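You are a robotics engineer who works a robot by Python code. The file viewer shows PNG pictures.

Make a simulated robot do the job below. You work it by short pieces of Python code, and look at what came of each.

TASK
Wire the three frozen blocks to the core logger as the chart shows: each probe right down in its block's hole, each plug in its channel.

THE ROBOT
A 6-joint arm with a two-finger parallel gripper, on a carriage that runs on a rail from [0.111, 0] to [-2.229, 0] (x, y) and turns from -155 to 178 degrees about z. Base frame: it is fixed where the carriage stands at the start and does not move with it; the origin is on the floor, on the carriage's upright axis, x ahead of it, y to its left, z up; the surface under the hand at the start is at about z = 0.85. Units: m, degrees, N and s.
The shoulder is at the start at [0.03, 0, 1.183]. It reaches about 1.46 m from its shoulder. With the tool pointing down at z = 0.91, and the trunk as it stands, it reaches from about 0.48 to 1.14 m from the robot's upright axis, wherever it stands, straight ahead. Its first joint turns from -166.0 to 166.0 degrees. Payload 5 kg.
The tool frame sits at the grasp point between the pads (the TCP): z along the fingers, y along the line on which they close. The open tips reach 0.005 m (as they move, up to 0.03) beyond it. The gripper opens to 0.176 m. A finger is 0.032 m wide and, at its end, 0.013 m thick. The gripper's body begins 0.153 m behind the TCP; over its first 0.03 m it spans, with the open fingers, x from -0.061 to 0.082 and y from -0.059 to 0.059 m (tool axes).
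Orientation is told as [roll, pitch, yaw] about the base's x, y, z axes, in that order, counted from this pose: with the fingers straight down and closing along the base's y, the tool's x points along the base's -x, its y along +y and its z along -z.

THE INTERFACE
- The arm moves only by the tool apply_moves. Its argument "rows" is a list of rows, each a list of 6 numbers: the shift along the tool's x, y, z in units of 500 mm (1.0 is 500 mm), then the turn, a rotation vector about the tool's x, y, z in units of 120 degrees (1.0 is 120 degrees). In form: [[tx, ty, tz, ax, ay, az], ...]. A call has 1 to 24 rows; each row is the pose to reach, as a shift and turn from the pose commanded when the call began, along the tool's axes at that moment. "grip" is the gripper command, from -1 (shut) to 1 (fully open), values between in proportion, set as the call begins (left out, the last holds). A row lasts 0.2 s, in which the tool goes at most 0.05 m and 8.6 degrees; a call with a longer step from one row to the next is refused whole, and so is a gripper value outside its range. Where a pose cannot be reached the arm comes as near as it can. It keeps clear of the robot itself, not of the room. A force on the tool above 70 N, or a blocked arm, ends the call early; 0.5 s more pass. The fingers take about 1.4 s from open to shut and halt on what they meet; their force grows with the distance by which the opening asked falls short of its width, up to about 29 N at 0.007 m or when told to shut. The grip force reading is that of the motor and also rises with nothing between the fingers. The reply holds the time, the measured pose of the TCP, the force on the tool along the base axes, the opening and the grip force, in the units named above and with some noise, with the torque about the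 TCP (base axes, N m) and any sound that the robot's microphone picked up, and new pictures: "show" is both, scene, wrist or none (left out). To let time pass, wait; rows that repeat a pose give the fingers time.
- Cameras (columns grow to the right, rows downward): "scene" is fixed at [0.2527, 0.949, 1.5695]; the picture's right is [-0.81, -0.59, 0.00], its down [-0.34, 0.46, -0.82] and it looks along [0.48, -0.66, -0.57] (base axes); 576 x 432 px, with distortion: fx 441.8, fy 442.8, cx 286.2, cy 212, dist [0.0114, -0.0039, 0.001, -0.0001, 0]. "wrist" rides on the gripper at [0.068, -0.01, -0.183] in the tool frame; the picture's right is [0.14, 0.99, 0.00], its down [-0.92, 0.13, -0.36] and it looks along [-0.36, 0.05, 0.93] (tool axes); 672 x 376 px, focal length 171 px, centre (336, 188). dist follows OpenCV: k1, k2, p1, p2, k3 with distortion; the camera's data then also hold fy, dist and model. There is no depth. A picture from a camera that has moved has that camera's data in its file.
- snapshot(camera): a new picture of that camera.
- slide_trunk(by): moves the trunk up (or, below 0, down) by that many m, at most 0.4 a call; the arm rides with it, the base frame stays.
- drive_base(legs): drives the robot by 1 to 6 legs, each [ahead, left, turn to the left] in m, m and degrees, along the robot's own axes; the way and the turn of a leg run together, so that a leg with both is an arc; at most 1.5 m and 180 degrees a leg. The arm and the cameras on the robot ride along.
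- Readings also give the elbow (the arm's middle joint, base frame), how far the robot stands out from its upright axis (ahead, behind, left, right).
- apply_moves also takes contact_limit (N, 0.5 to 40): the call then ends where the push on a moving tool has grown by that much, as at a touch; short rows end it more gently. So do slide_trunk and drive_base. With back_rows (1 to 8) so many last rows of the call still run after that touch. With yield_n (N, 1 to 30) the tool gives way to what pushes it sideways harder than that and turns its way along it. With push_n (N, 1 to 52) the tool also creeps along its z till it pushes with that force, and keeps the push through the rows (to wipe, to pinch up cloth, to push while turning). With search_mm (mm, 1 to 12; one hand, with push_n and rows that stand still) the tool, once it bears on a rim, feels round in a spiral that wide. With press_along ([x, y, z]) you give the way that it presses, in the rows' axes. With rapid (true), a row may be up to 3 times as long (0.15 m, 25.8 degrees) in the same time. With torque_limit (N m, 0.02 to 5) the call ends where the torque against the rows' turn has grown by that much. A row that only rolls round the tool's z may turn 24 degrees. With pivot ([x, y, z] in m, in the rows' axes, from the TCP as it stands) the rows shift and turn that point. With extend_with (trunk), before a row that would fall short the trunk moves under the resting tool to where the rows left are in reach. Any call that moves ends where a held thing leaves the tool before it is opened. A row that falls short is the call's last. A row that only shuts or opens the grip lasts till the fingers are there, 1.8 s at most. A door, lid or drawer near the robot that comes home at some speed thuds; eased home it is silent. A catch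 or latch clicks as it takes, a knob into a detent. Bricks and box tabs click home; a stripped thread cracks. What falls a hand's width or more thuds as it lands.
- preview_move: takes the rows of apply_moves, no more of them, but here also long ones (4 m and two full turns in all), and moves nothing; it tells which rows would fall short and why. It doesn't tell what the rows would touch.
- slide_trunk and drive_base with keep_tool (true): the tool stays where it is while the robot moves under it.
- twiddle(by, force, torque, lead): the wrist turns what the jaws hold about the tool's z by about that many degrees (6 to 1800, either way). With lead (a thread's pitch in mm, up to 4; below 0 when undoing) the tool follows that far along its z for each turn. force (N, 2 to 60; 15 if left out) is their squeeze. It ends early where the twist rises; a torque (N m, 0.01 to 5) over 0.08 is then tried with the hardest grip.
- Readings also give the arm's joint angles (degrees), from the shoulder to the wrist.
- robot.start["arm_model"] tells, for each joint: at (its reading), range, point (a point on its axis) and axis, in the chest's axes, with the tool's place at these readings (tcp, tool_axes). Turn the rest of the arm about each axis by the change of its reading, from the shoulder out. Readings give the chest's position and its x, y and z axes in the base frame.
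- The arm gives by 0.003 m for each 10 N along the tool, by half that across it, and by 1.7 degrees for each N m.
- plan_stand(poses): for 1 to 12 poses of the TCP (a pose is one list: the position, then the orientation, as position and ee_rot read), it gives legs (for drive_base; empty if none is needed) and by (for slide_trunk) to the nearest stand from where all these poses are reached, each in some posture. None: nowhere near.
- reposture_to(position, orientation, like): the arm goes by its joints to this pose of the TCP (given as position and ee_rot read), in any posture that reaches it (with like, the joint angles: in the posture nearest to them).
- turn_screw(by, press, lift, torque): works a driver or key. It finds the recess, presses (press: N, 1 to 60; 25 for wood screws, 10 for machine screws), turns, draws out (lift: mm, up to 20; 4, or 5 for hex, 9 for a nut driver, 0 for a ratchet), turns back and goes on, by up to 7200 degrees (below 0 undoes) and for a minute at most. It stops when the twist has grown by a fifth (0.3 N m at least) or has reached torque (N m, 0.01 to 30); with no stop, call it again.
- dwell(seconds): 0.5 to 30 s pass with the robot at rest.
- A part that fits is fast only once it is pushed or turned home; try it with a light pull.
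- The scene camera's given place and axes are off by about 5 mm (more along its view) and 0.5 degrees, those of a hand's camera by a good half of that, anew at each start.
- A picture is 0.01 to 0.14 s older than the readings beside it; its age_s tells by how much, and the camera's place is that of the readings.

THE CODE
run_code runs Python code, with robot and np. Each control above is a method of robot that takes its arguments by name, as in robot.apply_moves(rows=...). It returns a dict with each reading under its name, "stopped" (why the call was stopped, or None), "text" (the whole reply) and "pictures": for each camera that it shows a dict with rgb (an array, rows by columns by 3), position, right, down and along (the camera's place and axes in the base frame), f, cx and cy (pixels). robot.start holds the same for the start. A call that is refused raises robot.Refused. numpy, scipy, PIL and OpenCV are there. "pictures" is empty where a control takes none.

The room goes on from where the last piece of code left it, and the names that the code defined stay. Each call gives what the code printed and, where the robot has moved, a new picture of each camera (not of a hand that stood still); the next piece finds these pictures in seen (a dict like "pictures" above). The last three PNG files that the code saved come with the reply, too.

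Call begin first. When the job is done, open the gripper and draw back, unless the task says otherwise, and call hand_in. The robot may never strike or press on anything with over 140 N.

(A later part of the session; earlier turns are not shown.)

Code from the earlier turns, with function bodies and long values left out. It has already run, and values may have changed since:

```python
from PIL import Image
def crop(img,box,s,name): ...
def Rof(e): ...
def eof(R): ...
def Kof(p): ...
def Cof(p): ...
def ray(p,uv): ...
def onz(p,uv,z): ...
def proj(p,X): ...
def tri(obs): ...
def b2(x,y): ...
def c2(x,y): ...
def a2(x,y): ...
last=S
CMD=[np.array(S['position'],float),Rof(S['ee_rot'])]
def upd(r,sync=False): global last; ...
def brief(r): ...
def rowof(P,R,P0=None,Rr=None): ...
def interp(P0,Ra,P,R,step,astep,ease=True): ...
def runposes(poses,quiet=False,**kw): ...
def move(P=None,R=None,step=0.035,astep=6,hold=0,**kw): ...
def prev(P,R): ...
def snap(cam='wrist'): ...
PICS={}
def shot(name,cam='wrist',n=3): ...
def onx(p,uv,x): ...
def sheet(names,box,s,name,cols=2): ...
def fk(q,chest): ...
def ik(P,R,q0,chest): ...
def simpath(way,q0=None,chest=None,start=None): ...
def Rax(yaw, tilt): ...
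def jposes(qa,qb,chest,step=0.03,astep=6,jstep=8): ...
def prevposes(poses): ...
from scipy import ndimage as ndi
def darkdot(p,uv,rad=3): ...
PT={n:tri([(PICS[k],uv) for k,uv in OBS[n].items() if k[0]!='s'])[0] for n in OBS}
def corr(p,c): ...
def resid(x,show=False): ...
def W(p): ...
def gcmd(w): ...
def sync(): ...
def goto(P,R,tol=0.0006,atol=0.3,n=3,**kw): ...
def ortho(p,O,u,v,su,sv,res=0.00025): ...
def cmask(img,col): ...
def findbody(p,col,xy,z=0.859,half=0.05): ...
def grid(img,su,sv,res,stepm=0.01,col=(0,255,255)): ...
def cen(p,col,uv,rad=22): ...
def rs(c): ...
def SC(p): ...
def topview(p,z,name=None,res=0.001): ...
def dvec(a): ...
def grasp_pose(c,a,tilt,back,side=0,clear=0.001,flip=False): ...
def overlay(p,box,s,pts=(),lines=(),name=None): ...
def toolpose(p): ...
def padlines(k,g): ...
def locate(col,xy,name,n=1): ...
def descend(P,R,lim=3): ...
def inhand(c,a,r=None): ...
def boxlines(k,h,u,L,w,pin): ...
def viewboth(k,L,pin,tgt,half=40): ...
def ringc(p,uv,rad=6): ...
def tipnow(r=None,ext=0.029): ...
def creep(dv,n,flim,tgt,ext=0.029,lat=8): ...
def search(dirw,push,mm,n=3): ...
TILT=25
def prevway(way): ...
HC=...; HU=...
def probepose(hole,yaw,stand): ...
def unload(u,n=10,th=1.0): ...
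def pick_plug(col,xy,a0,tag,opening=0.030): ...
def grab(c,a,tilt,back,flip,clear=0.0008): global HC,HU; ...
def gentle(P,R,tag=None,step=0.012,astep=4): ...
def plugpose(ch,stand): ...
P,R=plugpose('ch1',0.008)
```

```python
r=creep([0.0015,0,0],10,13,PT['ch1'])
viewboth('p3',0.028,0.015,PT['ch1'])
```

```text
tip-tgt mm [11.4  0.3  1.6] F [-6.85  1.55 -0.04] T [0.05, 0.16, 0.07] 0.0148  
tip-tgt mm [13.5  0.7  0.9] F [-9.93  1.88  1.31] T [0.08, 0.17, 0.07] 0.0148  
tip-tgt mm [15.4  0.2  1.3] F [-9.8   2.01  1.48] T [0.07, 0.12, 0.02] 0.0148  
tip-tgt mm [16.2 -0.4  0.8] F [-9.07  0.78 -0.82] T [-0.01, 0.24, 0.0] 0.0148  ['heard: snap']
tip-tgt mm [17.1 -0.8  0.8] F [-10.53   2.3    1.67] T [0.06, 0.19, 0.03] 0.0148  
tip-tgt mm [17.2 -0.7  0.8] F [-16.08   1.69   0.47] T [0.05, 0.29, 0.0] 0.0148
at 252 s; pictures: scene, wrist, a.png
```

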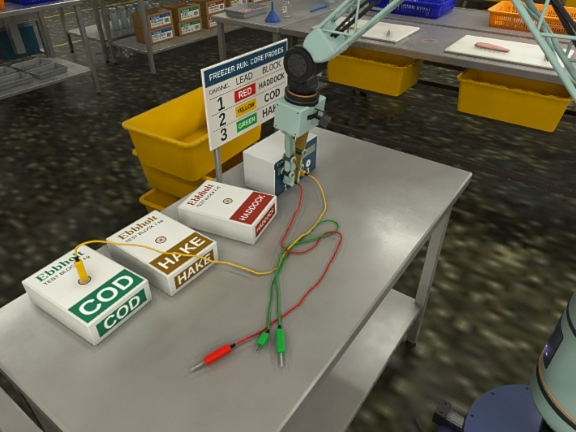

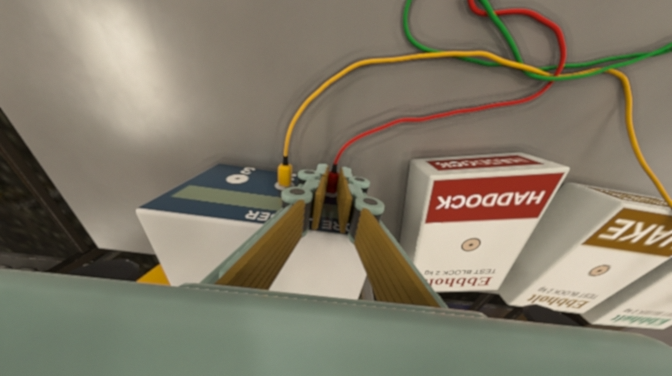

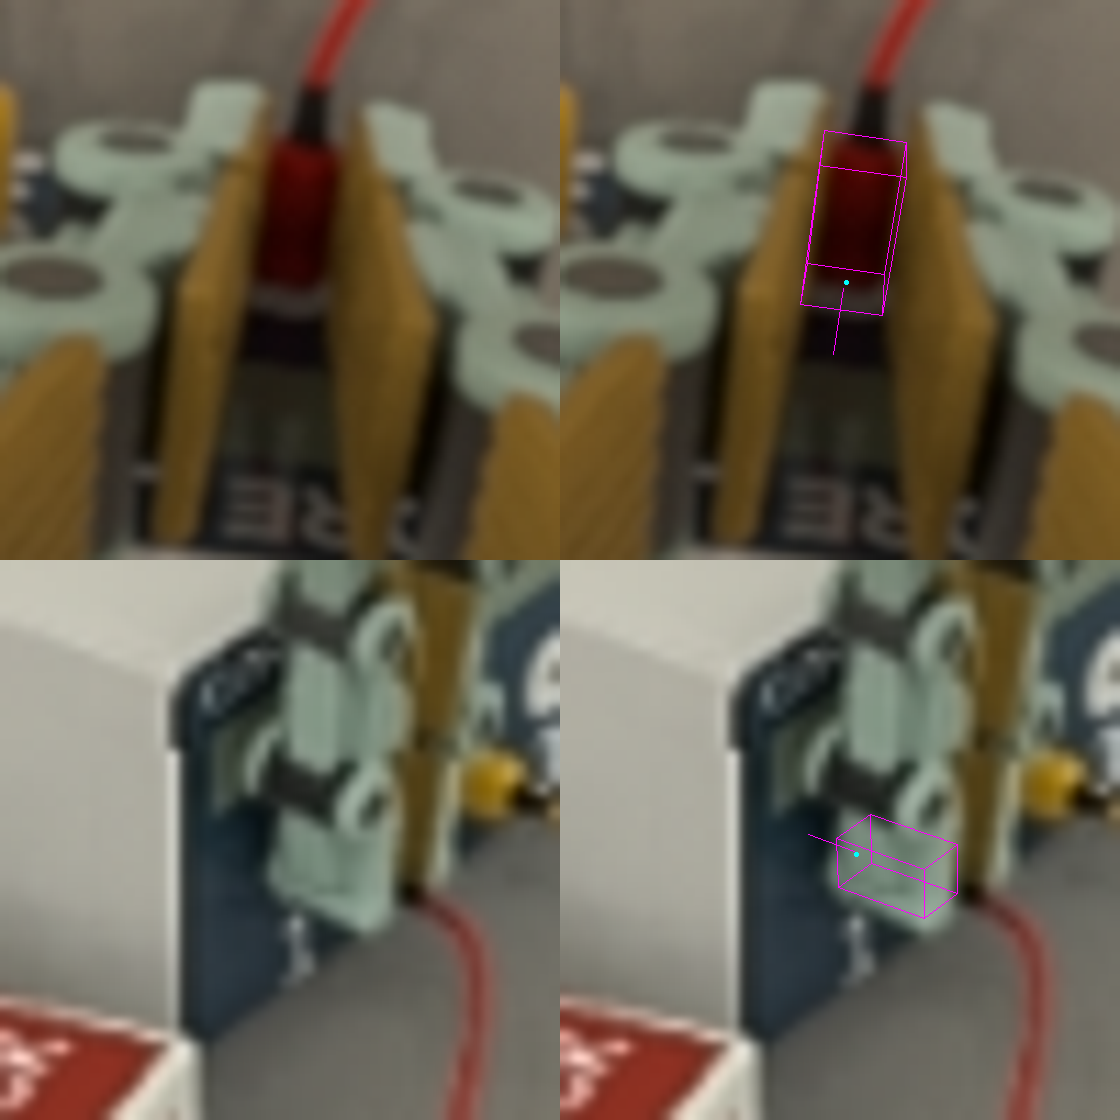

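```python
r=creep([-0.001,0,0],10,2.0,PT['ch1'])
move(CMD[0]+[0.0009,0,0],hold=2)
move(hold=3,grip=gcmd(0.032))
move(CMD[0]+[-0.006,0,0.03],step=0.008,hold=1)
sync()
goto([0.855,0.02,0.96],Rax(0,10),grip=gcmd(0.09),n=0)
shot('q1');crop(PICS['q1']['rgb'],(276,130,396,230),7,'a.png')
move([0.76,0.2,1.03],Rax(20,0),quiet=True)
move([0.70,0.38,0.96],Rax(90,0),hold=3,grip=gcmd(0.12));shot('u4',n=6)
crop(PICS['u4']['rgb'],(216,0,456,260),4.5,'b.png')
```

```text
tip-tgt mm [17.2 -0.7  0.8] F [-11.91   0.43   1.44] T [-0.01, 0.24, -0.05] 0.0148  
tip-tgt mm [17.2 -0.7  0.9] F [-9.09  1.12 -1.07] T [0.03, 0.18, 0.01] 0.0148  
tip-tgt mm [17.3 -0.8  0.9] F [-5.23  1.78 -1.45] T [0.01, 0.15, 0.01] 0.0148  
tip-tgt mm [17.2 -0.7  0.9] F [-3.15  2.54 -1.2 ] T [0.06, 0.07, 0.05] 0.0148  
tip-tgt mm [17.3 -0.8  0.9] F [-1.21  1.4  -0.75] T [0.03, 0.01, 0.03] 0.0148  
tip-tgt mm [17.2 -0.8  0.9] F [ 1.94  2.12 -0.26] T [0.05, 0.01, 0.05] 0.0148  
tip-tgt mm [17.2 -0.7  0.9] F [ 5.95  1.7  -0.32] T [0.01, -0.1, 0.06] 0.0148  
t 257.8 pos [0.8876, 0.0436, 0.9173] rot [0.0, -7.8, 0.4] F [2.3, 2.4, 1.3] T [0.06, -0.12, 0.03] gap 0.0148 gf 28.9 stop None
   ['mean force: [3.04, 1.99, 1.61]', "joints allow a turn about the tool's z of: [170.0, -170.0]"]
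t 259.2 pos [0.8869, 0.0441, 0.918] rot [-0.1, -7.8, 0.4] F [1.0, -0.4, 1.0] T [0.01, -0.01, 0.01] gap 0.0322 gf 0.0 stop None
   ['mean force: [0.86, 0.51, 0.62]', "joints allow a turn about the tool's z of: [170.0, -170.0]"]
t 260.5 pos [0.8797, 0.0436, 0.9471] rot [-0.1, -7.9, 0.3] F [0.4, -0.2, -0.8] T [0.02, 0.02, -0.02] gap 0.0322 gf 0.1 stop None
   ["joints allow a turn about the tool's z of: [170.0, -170.0]"]
t 262.0 pos [0.8565, 0.0215, 0.9592] rot [0.1, -10.1, 0.1] F [-0.2, -0.2, -0.5] T [0.01, -0.01, 0.0] gap 0.0897 gf 0.1 stop None
   ['mean force: [0.03, -0.36, -0.11]', "joints allow a turn about the tool's z of: [170.0, -170.0]"]
t 266.8 pos [0.7009, 0.3797, 0.962] rot [0.4, -0.2, 90.1] F [0.2, -0.5, 0.0] T [-0.05, 0.0, 0.0] gap 0.12 gf 0.0 stop None
   ['mean force: [-0.1, 0.67, -0.27]', "joints allow a turn about the tool's z of: [230.0, -110.0]"]
at 267 s; pictures: scene, wrist, a.png, b.png
```

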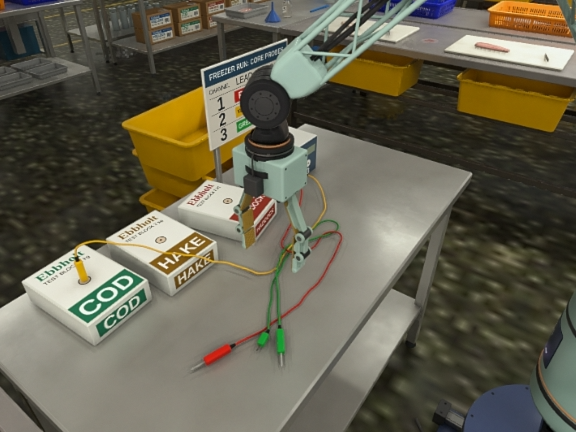

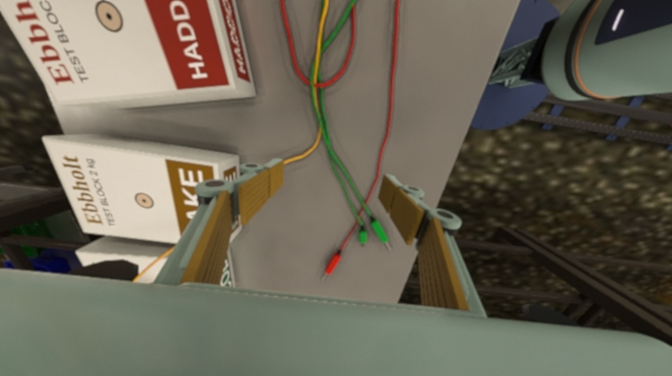

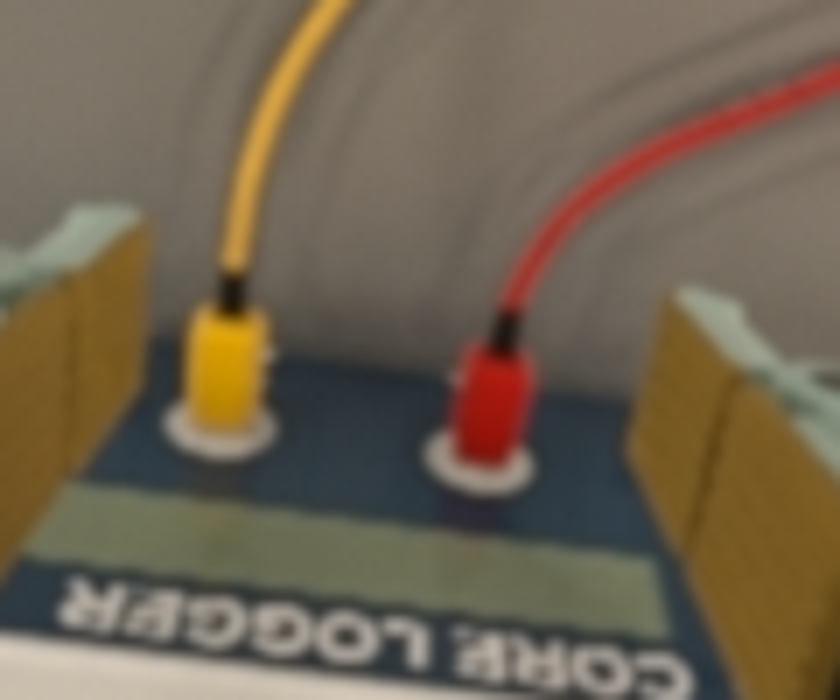

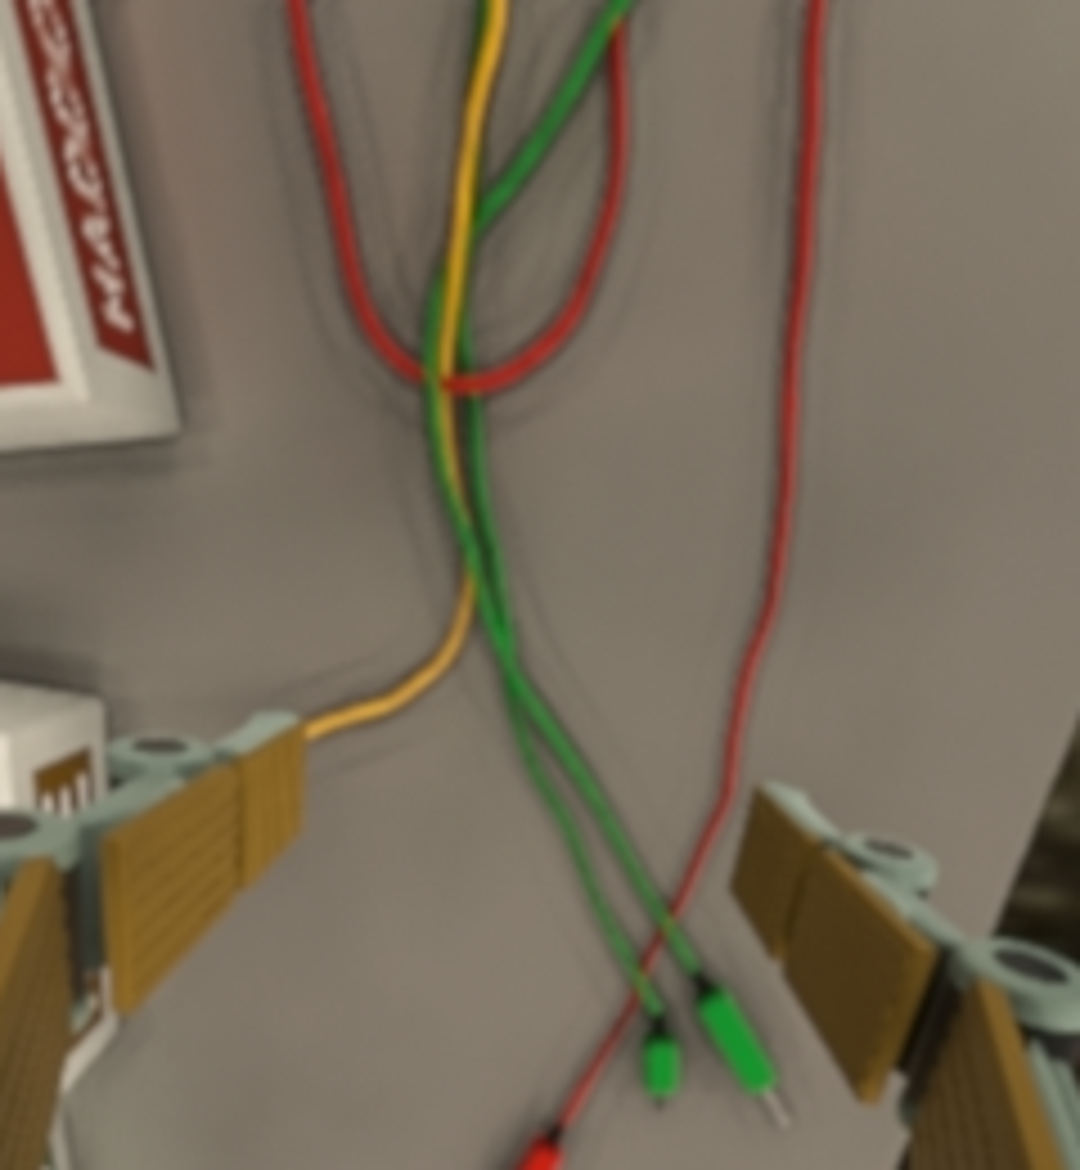

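```python
move([0.60,0.52,0.93],Rax(110,-10),hold=3,grip=gcmd(0.1));p=W(shot('u5',n=6))
gp=findbody(p,'g',(0.592,0.505));gl=findbody(p,'g',(0.621,0.516));print(gp,gl,findbody(p,'r',(0.671,0.596)))
d=dvec(gp[1]);rt=np.array([d[1],-d[0],0]);su_=(-.07,.07)
Image.fromarray(grid(ortho(p,[*gp[0],0.858],rt,-d,su_,su_,0.00015)[0],su_,su_,0.00015)).save('a.png')
```

```text
t 268.5 pos [0.5997, 0.5221, 0.9319] rot [0.0, 9.9, 109.8] F [0.0, 1.5, -0.4] T [0.02, -0.01, -0.01] gap 0.1 gf 0.0 stop None
   ['mean force: [-0.66, 0.74, -0.44]', "joints allow a turn about the tool's z of: [230.0, -110.0]"]
(array([0.5918, 0.5   ]), np.float64(128.92947844755798), np.float64(0.05520387314116508), np.float64(0.015035515494894285)) (array([0.6221, 0.5169]), np.float64(102.34391483875868), np.float64(0.02874226096374199), np.float64(0.014944147590277719)) (array([0.6708, 0.5889]), np.float64(83.82860139851454), np.float64(0.09986422340906273), np.float64(0.0419845469277942))
at 269 s; pictures: scene, wrist, a.png
```

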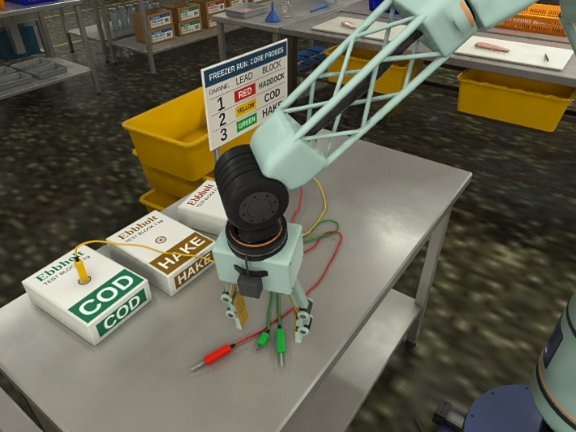

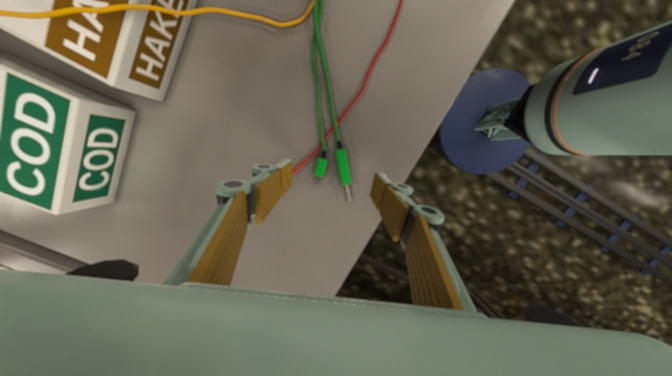

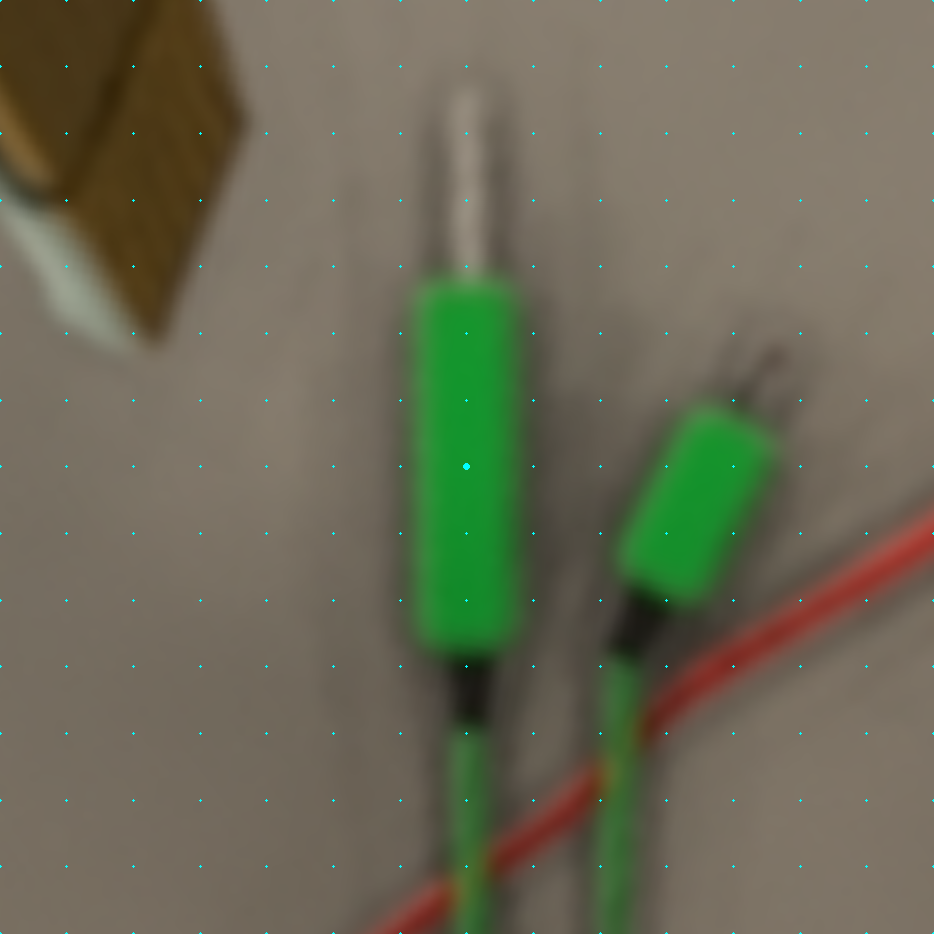

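```python
c,a=gp[0],gp[1]
P,R=grasp_pose(c,a,0,-0.019,side=0.001,clear=0.002)
goto(P+[0,0,0.022],R,grip=gcmd(0.026))
c,a=locate('g',c,'ga')
P,R=grasp_pose(c,a,0,-0.019,side=0.001,clear=0.002)
r=descend(P,R)
if not r['stopped']:
    move(hold=3,grip=gcmd(0.009))
    move(CMD[0]+[0,0,0.004],quiet=True)
    P2,R2=grasp_pose([0.568,0.527],110,0,-0.019,clear=0.002)
    move(P2+[0,0,0.004],R2,step=0.006,astep=3,hold=1)
    descend(P2,R2,2)
    move(hold=3,grip=gcmd(0.034))
    move(CMD[0]+[0,0,0.05],step=0.01,hold=2)
    c,a=locate('g',(0.568,0.527),'gb')
    crop(PICS['gb']['rgb'],(256,100,416,240),6,'a.png')
```

```text
t 272.1 pos [0.5785, 0.5137, 0.9044] rot [0.1, 0.3, 128.7] F [-0.4, 0.0, -0.3] T [-0.02, -0.02, -0.05] gap 0.0257 gf 0.1 stop None
   ['mean force: [-0.11, 0.24, 0.11]', "joints allow a turn about the tool's z of: [250.0, -80.0]"]
body [0.5924 0.501 ] 129.1 0.0551 0.015
t 275.2 pos [0.5797, 0.5137, 0.8807] rot [0.1, 0.3, 128.8] F [0.6, -0.5, 0.7] T [0.06, 0.02, 0.0] gap 0.0257 gf 0.1 stop None
   ["joints allow a turn about the tool's z of: [250.0, -80.0]"]
  off [ 0.0001 -0.0014 -0.0013]
t 276.9 pos [0.5798, 0.5137, 0.8807] rot [0.1, 0.3, 128.8] F [0.1, -1.0, 0.2] T [0.01, 0.0, 0.01] gap 0.0153 gf 18.1 stop None
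   ['mean force: [-0.05, -0.01, -0.2]', "joints allow a turn about the tool's z of: [250.0, -80.0]"]
t 279.2 pos [0.5623, 0.5451, 0.8869] rot [0.2, 0.4, 110.3] F [-0.1, 0.4, -0.6] T [-0.02, 0.0, 0.05] gap 0.0153 gf 17.1 stop None
   ["joints allow a turn about the tool's z of: [230.0, -100.0]"]
t 280.0 pos [0.561, 0.5445, 0.8815] rot [0.1, 0.3, 110.4] F [-0.3, -1.2, -0.4] T [0.01, 0.07, 0.0] gap 0.0153 gf 17.4 stop None
   ["joints allow a turn about the tool's z of: [230.0, -100.0]"]
  off [-0.0005 -0.0004 -0.0005]
t 281.4 pos [0.5609, 0.5446, 0.8815] rot [0.2, 0.3, 109.8] F [1.0, 0.9, 1.6] T [0.01, 0.04, 0.02] gap 0.0338 gf 0.0 stop None
   ['mean force: [-0.28, -0.06, 0.01]', "joints allow a turn about the tool's z of: [230.0, -100.0]"]
t 283.1 pos [0.5613, 0.5448, 0.9321] rot [0.1, 0.3, 109.8] F [0.4, 0.3, -0.8] T [-0.01, -0.03, -0.01] gap 0.0338 gf 0.1 stop None
   ['mean force: [-0.34, -0.28, 0.32]', "joints allow a turn about the tool's z of: [230.0, -100.0]"]
body [0.5704 0.522 ] 117.7 0.0553 0.0146
at 283 s; pictures: scene, wrist, a.png
```

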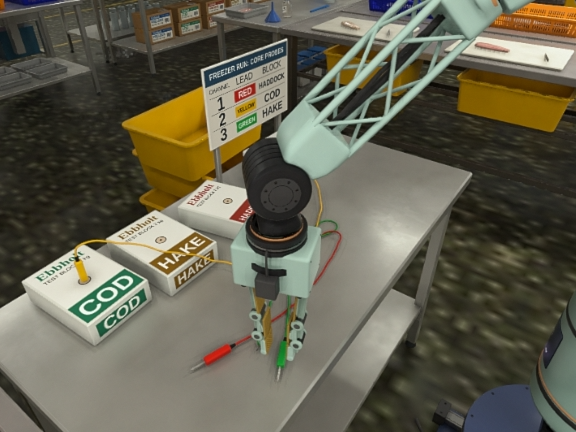

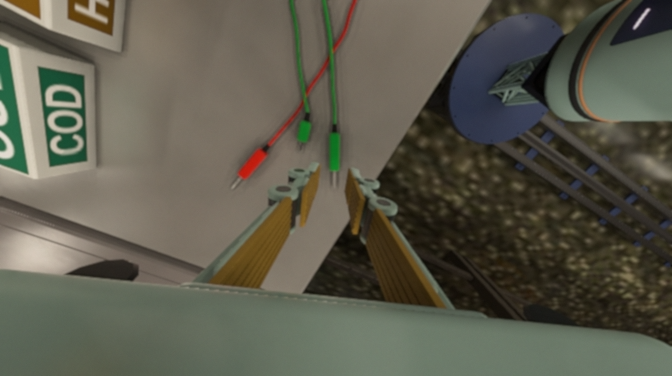

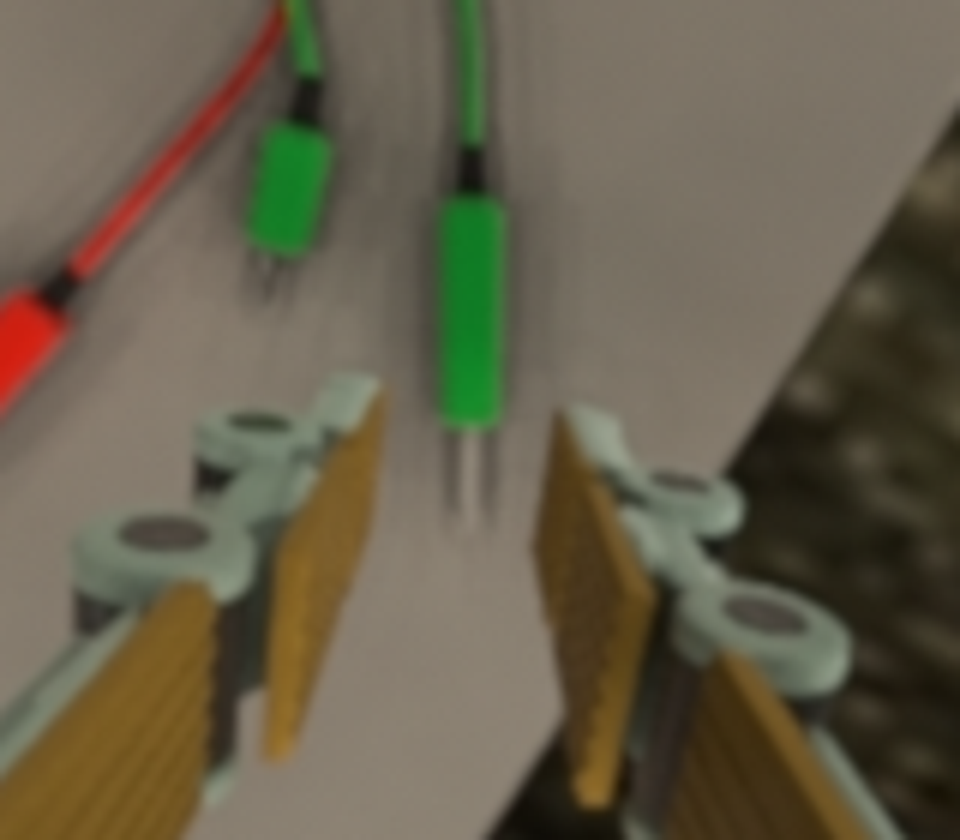

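```python
move([0.74,0.45,1.06],Rax(50,0),grip=gcmd(0.10),quiet=True)
move([0.90,0.42,1.05],Rax(0,5),hold=3);shot('y1',n=5)
move([0.90,0.36,1.04],Rax(-45,15),hold=3);shot('y2',n=5)
move([0.72,0.1,1.1],Rax(-30,0),hold=2);shot('y3s','scene',5)
for n in ('hake','had'):
    ob=[]
    for k in ('y1','y2','u4'):
        p=W(k);uv=proj(p,PT[n])[0];o=darkdot(p,uv,4)
        if o is not None: print(n,k,onz(p,o[0],0.9101),o[1]);ob.append((p,o[0]))
def ymask(p):
    i=p['rgb'].astype(float);return (i[...,0]>150)&(i[...,1]>105)&(i[...,2]<0.62*i[...,1])
def sample(p,m,X):
    uv=np.round(proj(p,X)).astype(int);ok=(uv[:,0]>=0)&(uv[:,0]<m.shape[1])&(uv[:,1]>=0)&(uv[:,1]<m.shape[0])
    out=np.zeros(len(X),bool);out[ok]=m[uv[ok,1],uv[ok,0]];return out
G=np.stack(np.meshgrid(np.arange(.72,1.03,.003),np.arange(.36,.67,.003),np.arange(.853,1.02,.003),indexing='ij'),-1).reshape(-1,3)
for p in (SC('y3s'),W('y1'),W('y2')):
    G=G[sample(p,ndi.binary_dilation(ymask(p)),G)]
for x in np.arange(.72,1.03,.02):
    g=G[(G[:,0]>=x)&(G[:,0]<x+.02)]
    if len(g):print(len(g),g.mean(0))
sheet(['y1','y2'],(136,0,636,280),2.4,'a.png',1)
```

```text
t 288.0 pos [0.8999, 0.4208, 1.0515] rot [-0.4, -5.0, 0.0] F [0.1, -0.9, 0.4] T [-0.03, -0.02, -0.02] gap 0.0997 gf 0.0 stop None
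   ['mean force: [0.38, -0.09, -0.08]', "joints allow a turn about the tool's z of: [140.0, -200.0]"]
t 290.3 pos [0.9005, 0.3622, 1.042] rot [0.0, -15.1, -44.9] F [0.2, 0.0, -0.5] T [0.05, 0.02, 0.01] gap 0.0992 gf 0.0 stop None
   ['mean force: [0.0, -0.66, -0.02]', "joints allow a turn about the tool's z of: [90.0, -250.0]"]
t 292.9 pos [0.719, 0.1001, 1.1023] rot [0.2, -0.5, -29.9] F [0.1, 0.0, 0.0] T [0.03, 0.0, -0.03] gap 0.0995 gf 0.1 stop None
   ['mean force: [-0.52, -0.88, 0.25]', "joints allow a turn about the tool's z of: [130.0, -210.0]"]
hake y1 [0.9702 0.4648 0.9101] 24.15174053438551
hake y2 [0.9707 0.4638 0.9101] 41.930339739633524
hake u4 [0.9722 0.4652 0.9101] 39.25255312820852
had y1 [0.9521 0.2502 0.9101] 26.72805083755381
had y2 [0.9531 0.2484 0.9101] 22.62830920806391
had u4 [0.9544 0.2492 0.9101] 50.46419347964288
21 [0.7339 0.3661 0.855 ]
64 [0.7517 0.3802 0.8586]
72 [0.7699 0.3873 0.8643]
84 [0.7889 0.3969 0.8724]
113 [0.8099 0.4109 0.8827]
89 [0.8294 0.4299 0.8936]
91 [0.8476 0.4449 0.9064]
82 [0.8712 0.4689 0.9193]
68 [0.8893 0.4882 0.9289]
67 [0.9052 0.5067 0.9319]
13 [0.9563 0.6044 1.0072]
34 [0.9641 0.6071 1.0046]
165 [0.9932 0.6481 0.9611]
39 [1.0041 0.6516 0.9505]
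at 293 s; pictures: scene, wrist, a.png
```

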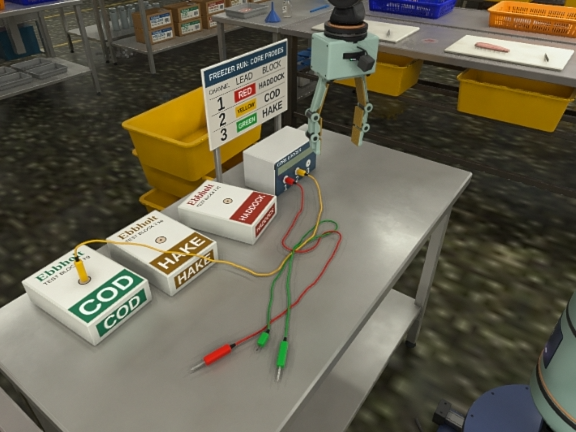

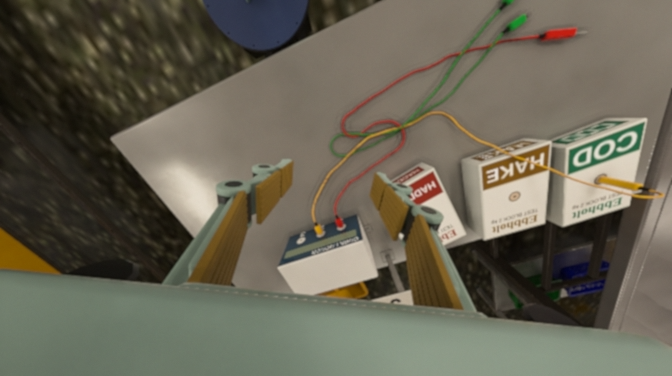

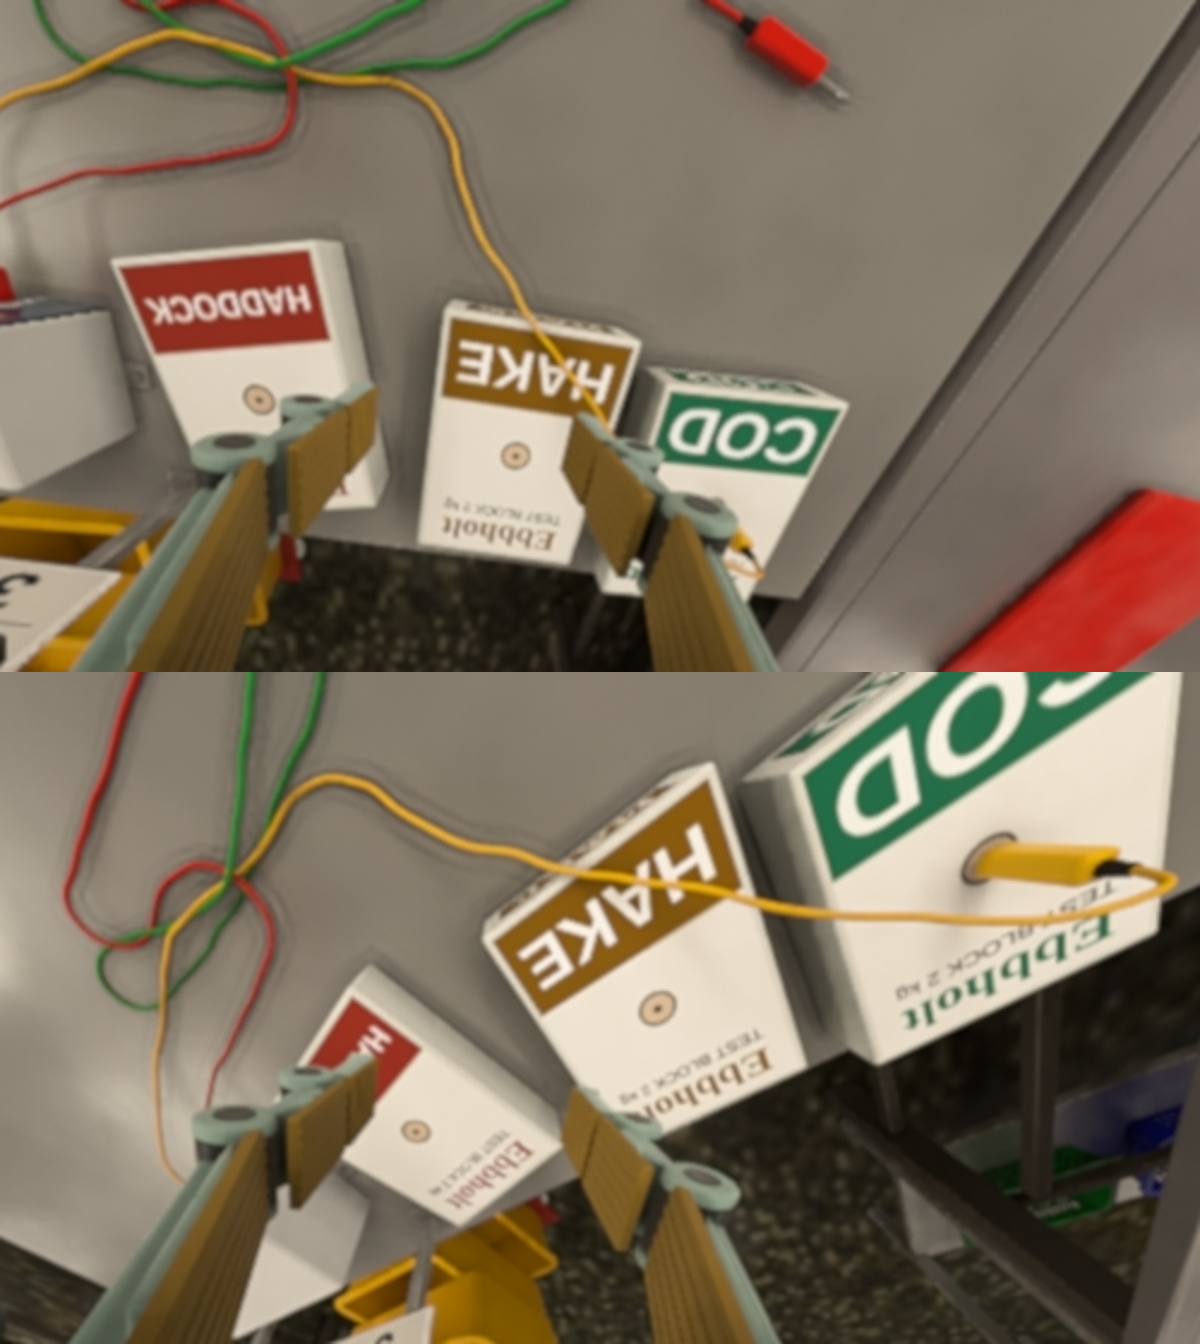

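```python
PT['hake0']=PT['hake'].copy();PT['hake']=np.array([0.9700,0.4640,0.9101])
c=np.array([0.5704,0.522]);a=117.7
Pg,Rg=grasp_pose(c,a,TILT,-0.002,flip=True)
Pi,Ri=probepose(PT['hake'],-15,0.03) if False else (PT['hake']+[0,0,0.09]-Rax(-15,65)[:,2]*0.029,Rax(-15,65))
way=[([0.64,0.45,1.03],Rax(-55,-10)),(Pg+[0,0,0.04],Rg),(Pg,Rg),(Pg+[0,0,0.10],Rg),([0.70,0.48,1.02],Rax(-60,10)),([0.84,0.47,1.05],Rax(-30,45)),(Pi,Ri),(Pi-[0,0,0.06],Ri)]
simpath(way);prevway(way)
```

```text
[0.64 0.45 1.03] [  0.  10. -55.] q [-32.  29.  98.  12.  55.  80.] min|q5| 55.0 max|q4|,|q6| [12. 80.] maxstep 4.0 err 0.0
[0.575 0.513 0.925] [  0.  25. -62.] q [-32.  34. 108.  39.  43.  65.] min|q5| 43.0 max|q4|,|q6| [39. 80.] maxstep 8.0 err 0.0
[0.575 0.513 0.885] [  0.  25. -62.] q [-32.  36. 109.  41.  40.  61.] min|q5| 40.0 max|q4|,|q6| [41. 65.] maxstep 2.0 err 0.0
[0.575 0.513 0.985] [  0.  25. -62.] q [-32.  30. 106.  35.  47.  70.] min|q5| 40.0 max|q4|,|q6| [41. 70.] maxstep 3.0 err 0.0
[0.7  0.48 1.02] [  0. -10. -60.] q [-40.  35.  87. -11.  60. 106.] min|q5| 47.0 max|q4|,|q6| [ 35. 106.] maxstep 9.0 err 0.0
[0.84 0.47 1.05] [ -0. -45. -30.] q [-44.  39.  88. -57.  54. 110.] min|q5| 54.0 max|q4|,|q6| [ 57. 110.] maxstep 6.0 err 0.0
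[0.945 0.471 1.012] [  0. -65. -15.] q [-41.  45.  95. -98.  50. 135.] min|q5| 49.0 max|q4|,|q6| [ 98. 135.] maxstep 9.0 err 0.0
[0.945 0.471 0.952] [  0. -65. -15.] q [ -41.   49.   95. -102.   50.  141.] min|q5| 50.0 max|q4|,|q6| [102. 141.] maxstep 3.0 err 0.0
every row is in reach
at 293 s; pictures: scene, wrist
```

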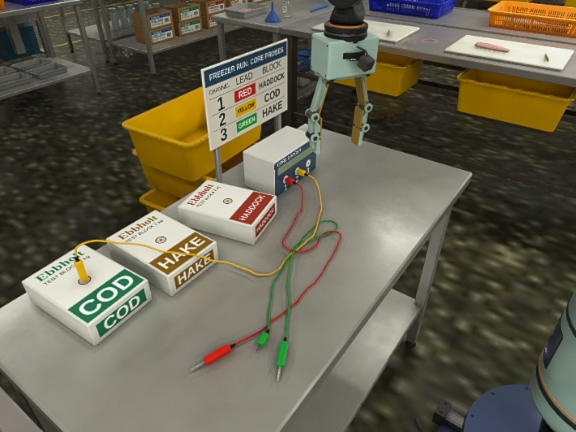

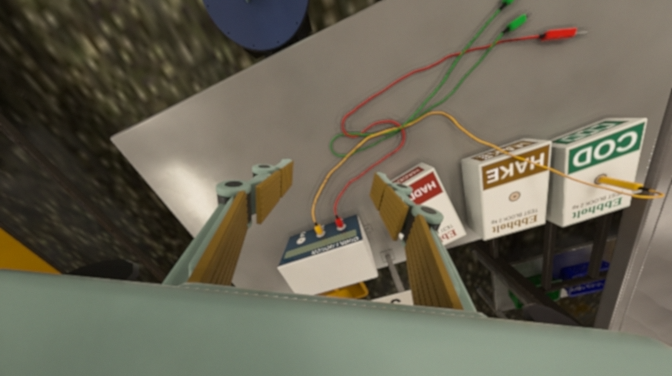

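```python
move(*way[0],grip=gcmd(0.028),quiet=True);move(*way[1],quiet=True)
goto(Pg+[0,0,0.02],Rg)
c,a=locate('g',c,'gc')
print(findbody(W('gc'),'g',(0.622,0.517)))
r=grab(c,a,TILT,-0.002,True,clear=0.001)
viewboth('gd',0.055,0.03,[*c,0.858],50)
```

```text
t 300.9 pos [0.5749, 0.5145, 0.9056] rot [-0.5, 24.9, -62.9] F [1.0, -0.7, 0.2] T [-0.01, 0.02, 0.0] gap 0.028 gf 0.1 stop None
   ['mean force: [0.1, 0.62, 0.1]', "joints allow a turn about the tool's z of: [110.0, -230.0]"]
body [0.5693 0.5222] 117.6 0.0555 0.0148
(array([0.6137, 0.5387]), np.float64(147.021498805507), np.float64(0.06334205520209035), np.float64(0.032885783664424004))
t 303.6 pos [0.5766, 0.5117, 0.8857] rot [-0.5, 25.0, -63.0] F [0.6, -0.2, 0.2] T [0.0, 0.03, 0.0] gap 0.028 gf 0.0 stop None
   ["joints allow a turn about the tool's z of: [110.0, -230.0]"]
  off [ 0.0023 -0.001   0.0007]
t 305.1 pos [0.5765, 0.5118, 0.8856] rot [-0.5, 25.0, -63.0] F [-0.1, -0.7, -0.2] T [-0.02, -0.01, 0.01] gap 0.0152 gf 29.1 stop None
   ['mean force: [0.23, -0.09, 0.09]', "joints allow a turn about the tool's z of: [110.0, -230.0]"]
[-0.0003  0.      0.0303] [0.9063 0.     0.4227]
at 305 s; pictures: scene, wrist, a.png
```

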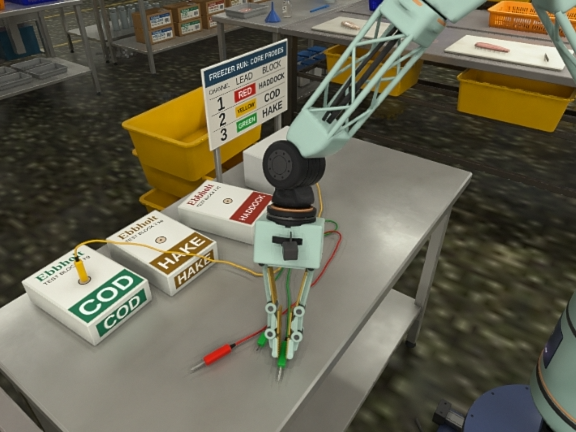

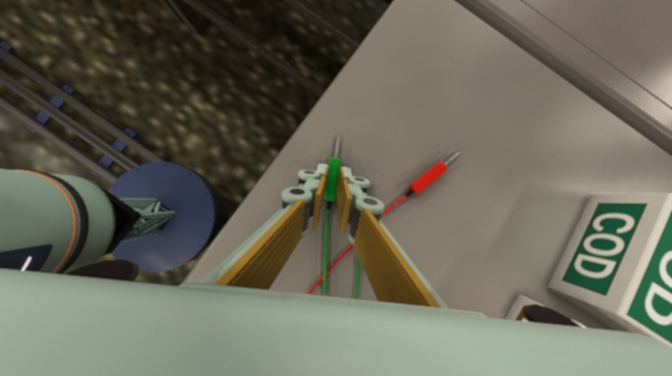

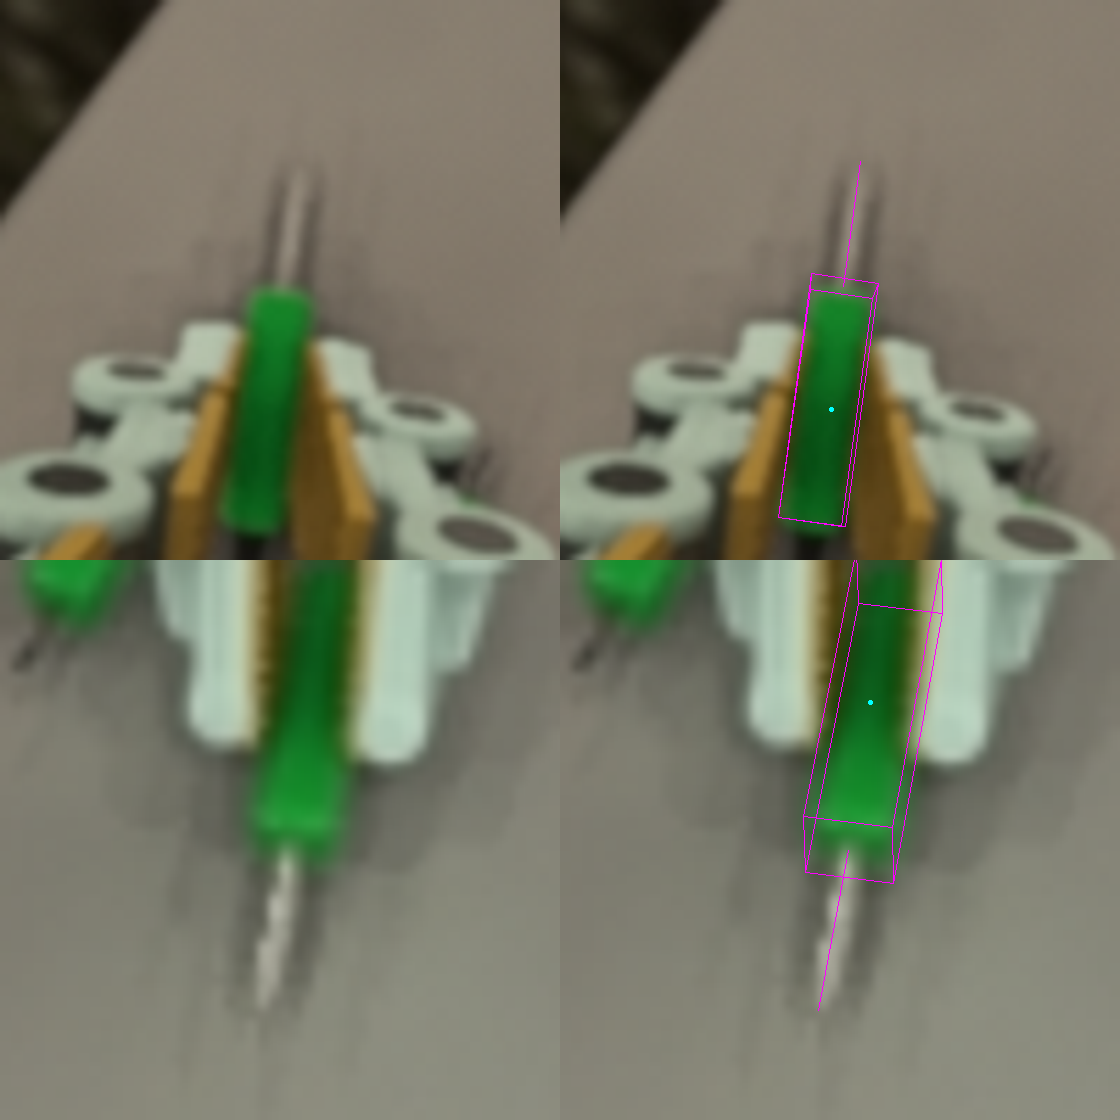

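```python
gentle(CMD[0]+[0.01,-0.01,0.10],CMD[1],step=0.02)
gentle([0.70,0.46,1.02],Rax(-60,10),'d1',step=0.02,astep=5)
gentle([0.84,0.45,1.05],Rax(-32,45),'d2',step=0.016,astep=5)
sheet(['d1s','d2s'],(100,130,400,400),2.3,'a.png')
```

```text
[0.585, 0.503, 0.985] [-0.5, 25.0, -63.0] meanF [-0.11, -0.37, 0.17] None 
[0.6993, 0.4601, 1.0208] [-0.5, -10.0, -60.2] meanF [1.07, -0.27, 0.34] None 
[0.8387, 0.4483, 1.048] [-0.1, -45.0, -32.2] meanF [0.53, 0.09, -0.36] None
at 312 s; pictures: scene, wrist, a.png
```

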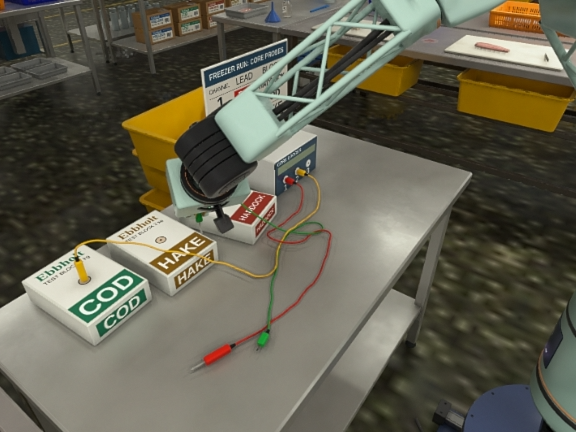

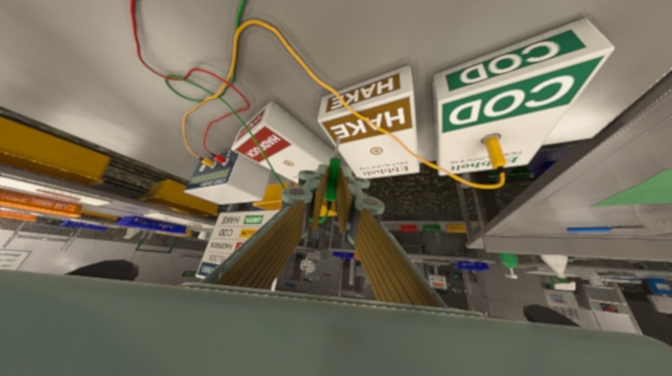

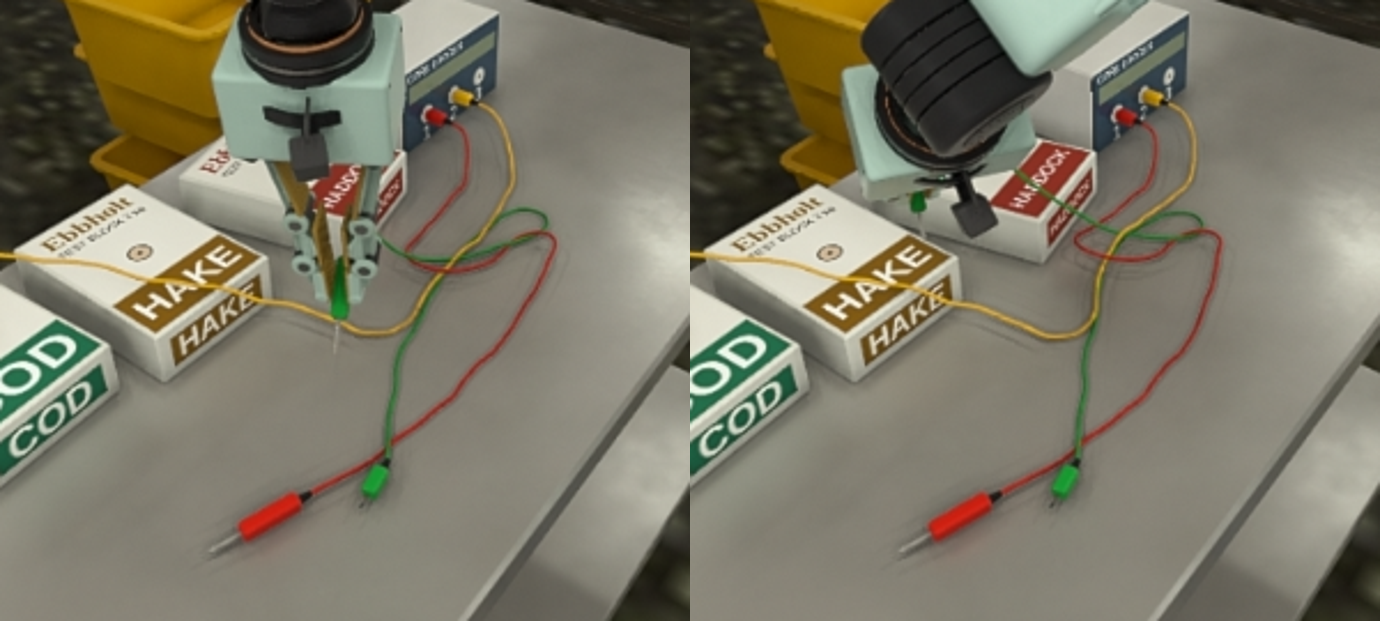

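```python
HC=HC-HU*0.0012
P,R=probepose(PT['hake'],-20,0.045)
gentle(P+[-0.01,0,0],R,step=0.012)
P,R=probepose(PT['hake'],-20,0.012)
prevposes(interp(CMD[0],CMD[1],P-[0,0,0.045],R,0.005,3))
move(P,R,step=0.008,quiet=True)
goto(P,R,n=2);print(last['joint angles'])
viewboth('r1',0.055,0.03,PT['hake'],60)
```

```text
[0.9341, 0.4712, 1.023] [-0.7, -64.8, -19.9] meanF [0.2, -0.03, -0.38] None 
16 every row is in reach
t 317.8 pos [0.9432, 0.4724, 0.99] rot [0.4, -65.0, -20.3] F [0.0, -0.8, 0.0] T [0.05, -0.02, -0.01] gap 0.0145 gf 28.5 stop None
   ['mean force: [-0.1, 0.13, -0.16]', "joints allow a turn about the tool's z of: [40.0, -300.0]"]
[-42.4, 47.8, 0.0, 91.5, -93.2, 53.4, 134.3]
at 318 s; pictures: scene, wrist, a.png
```

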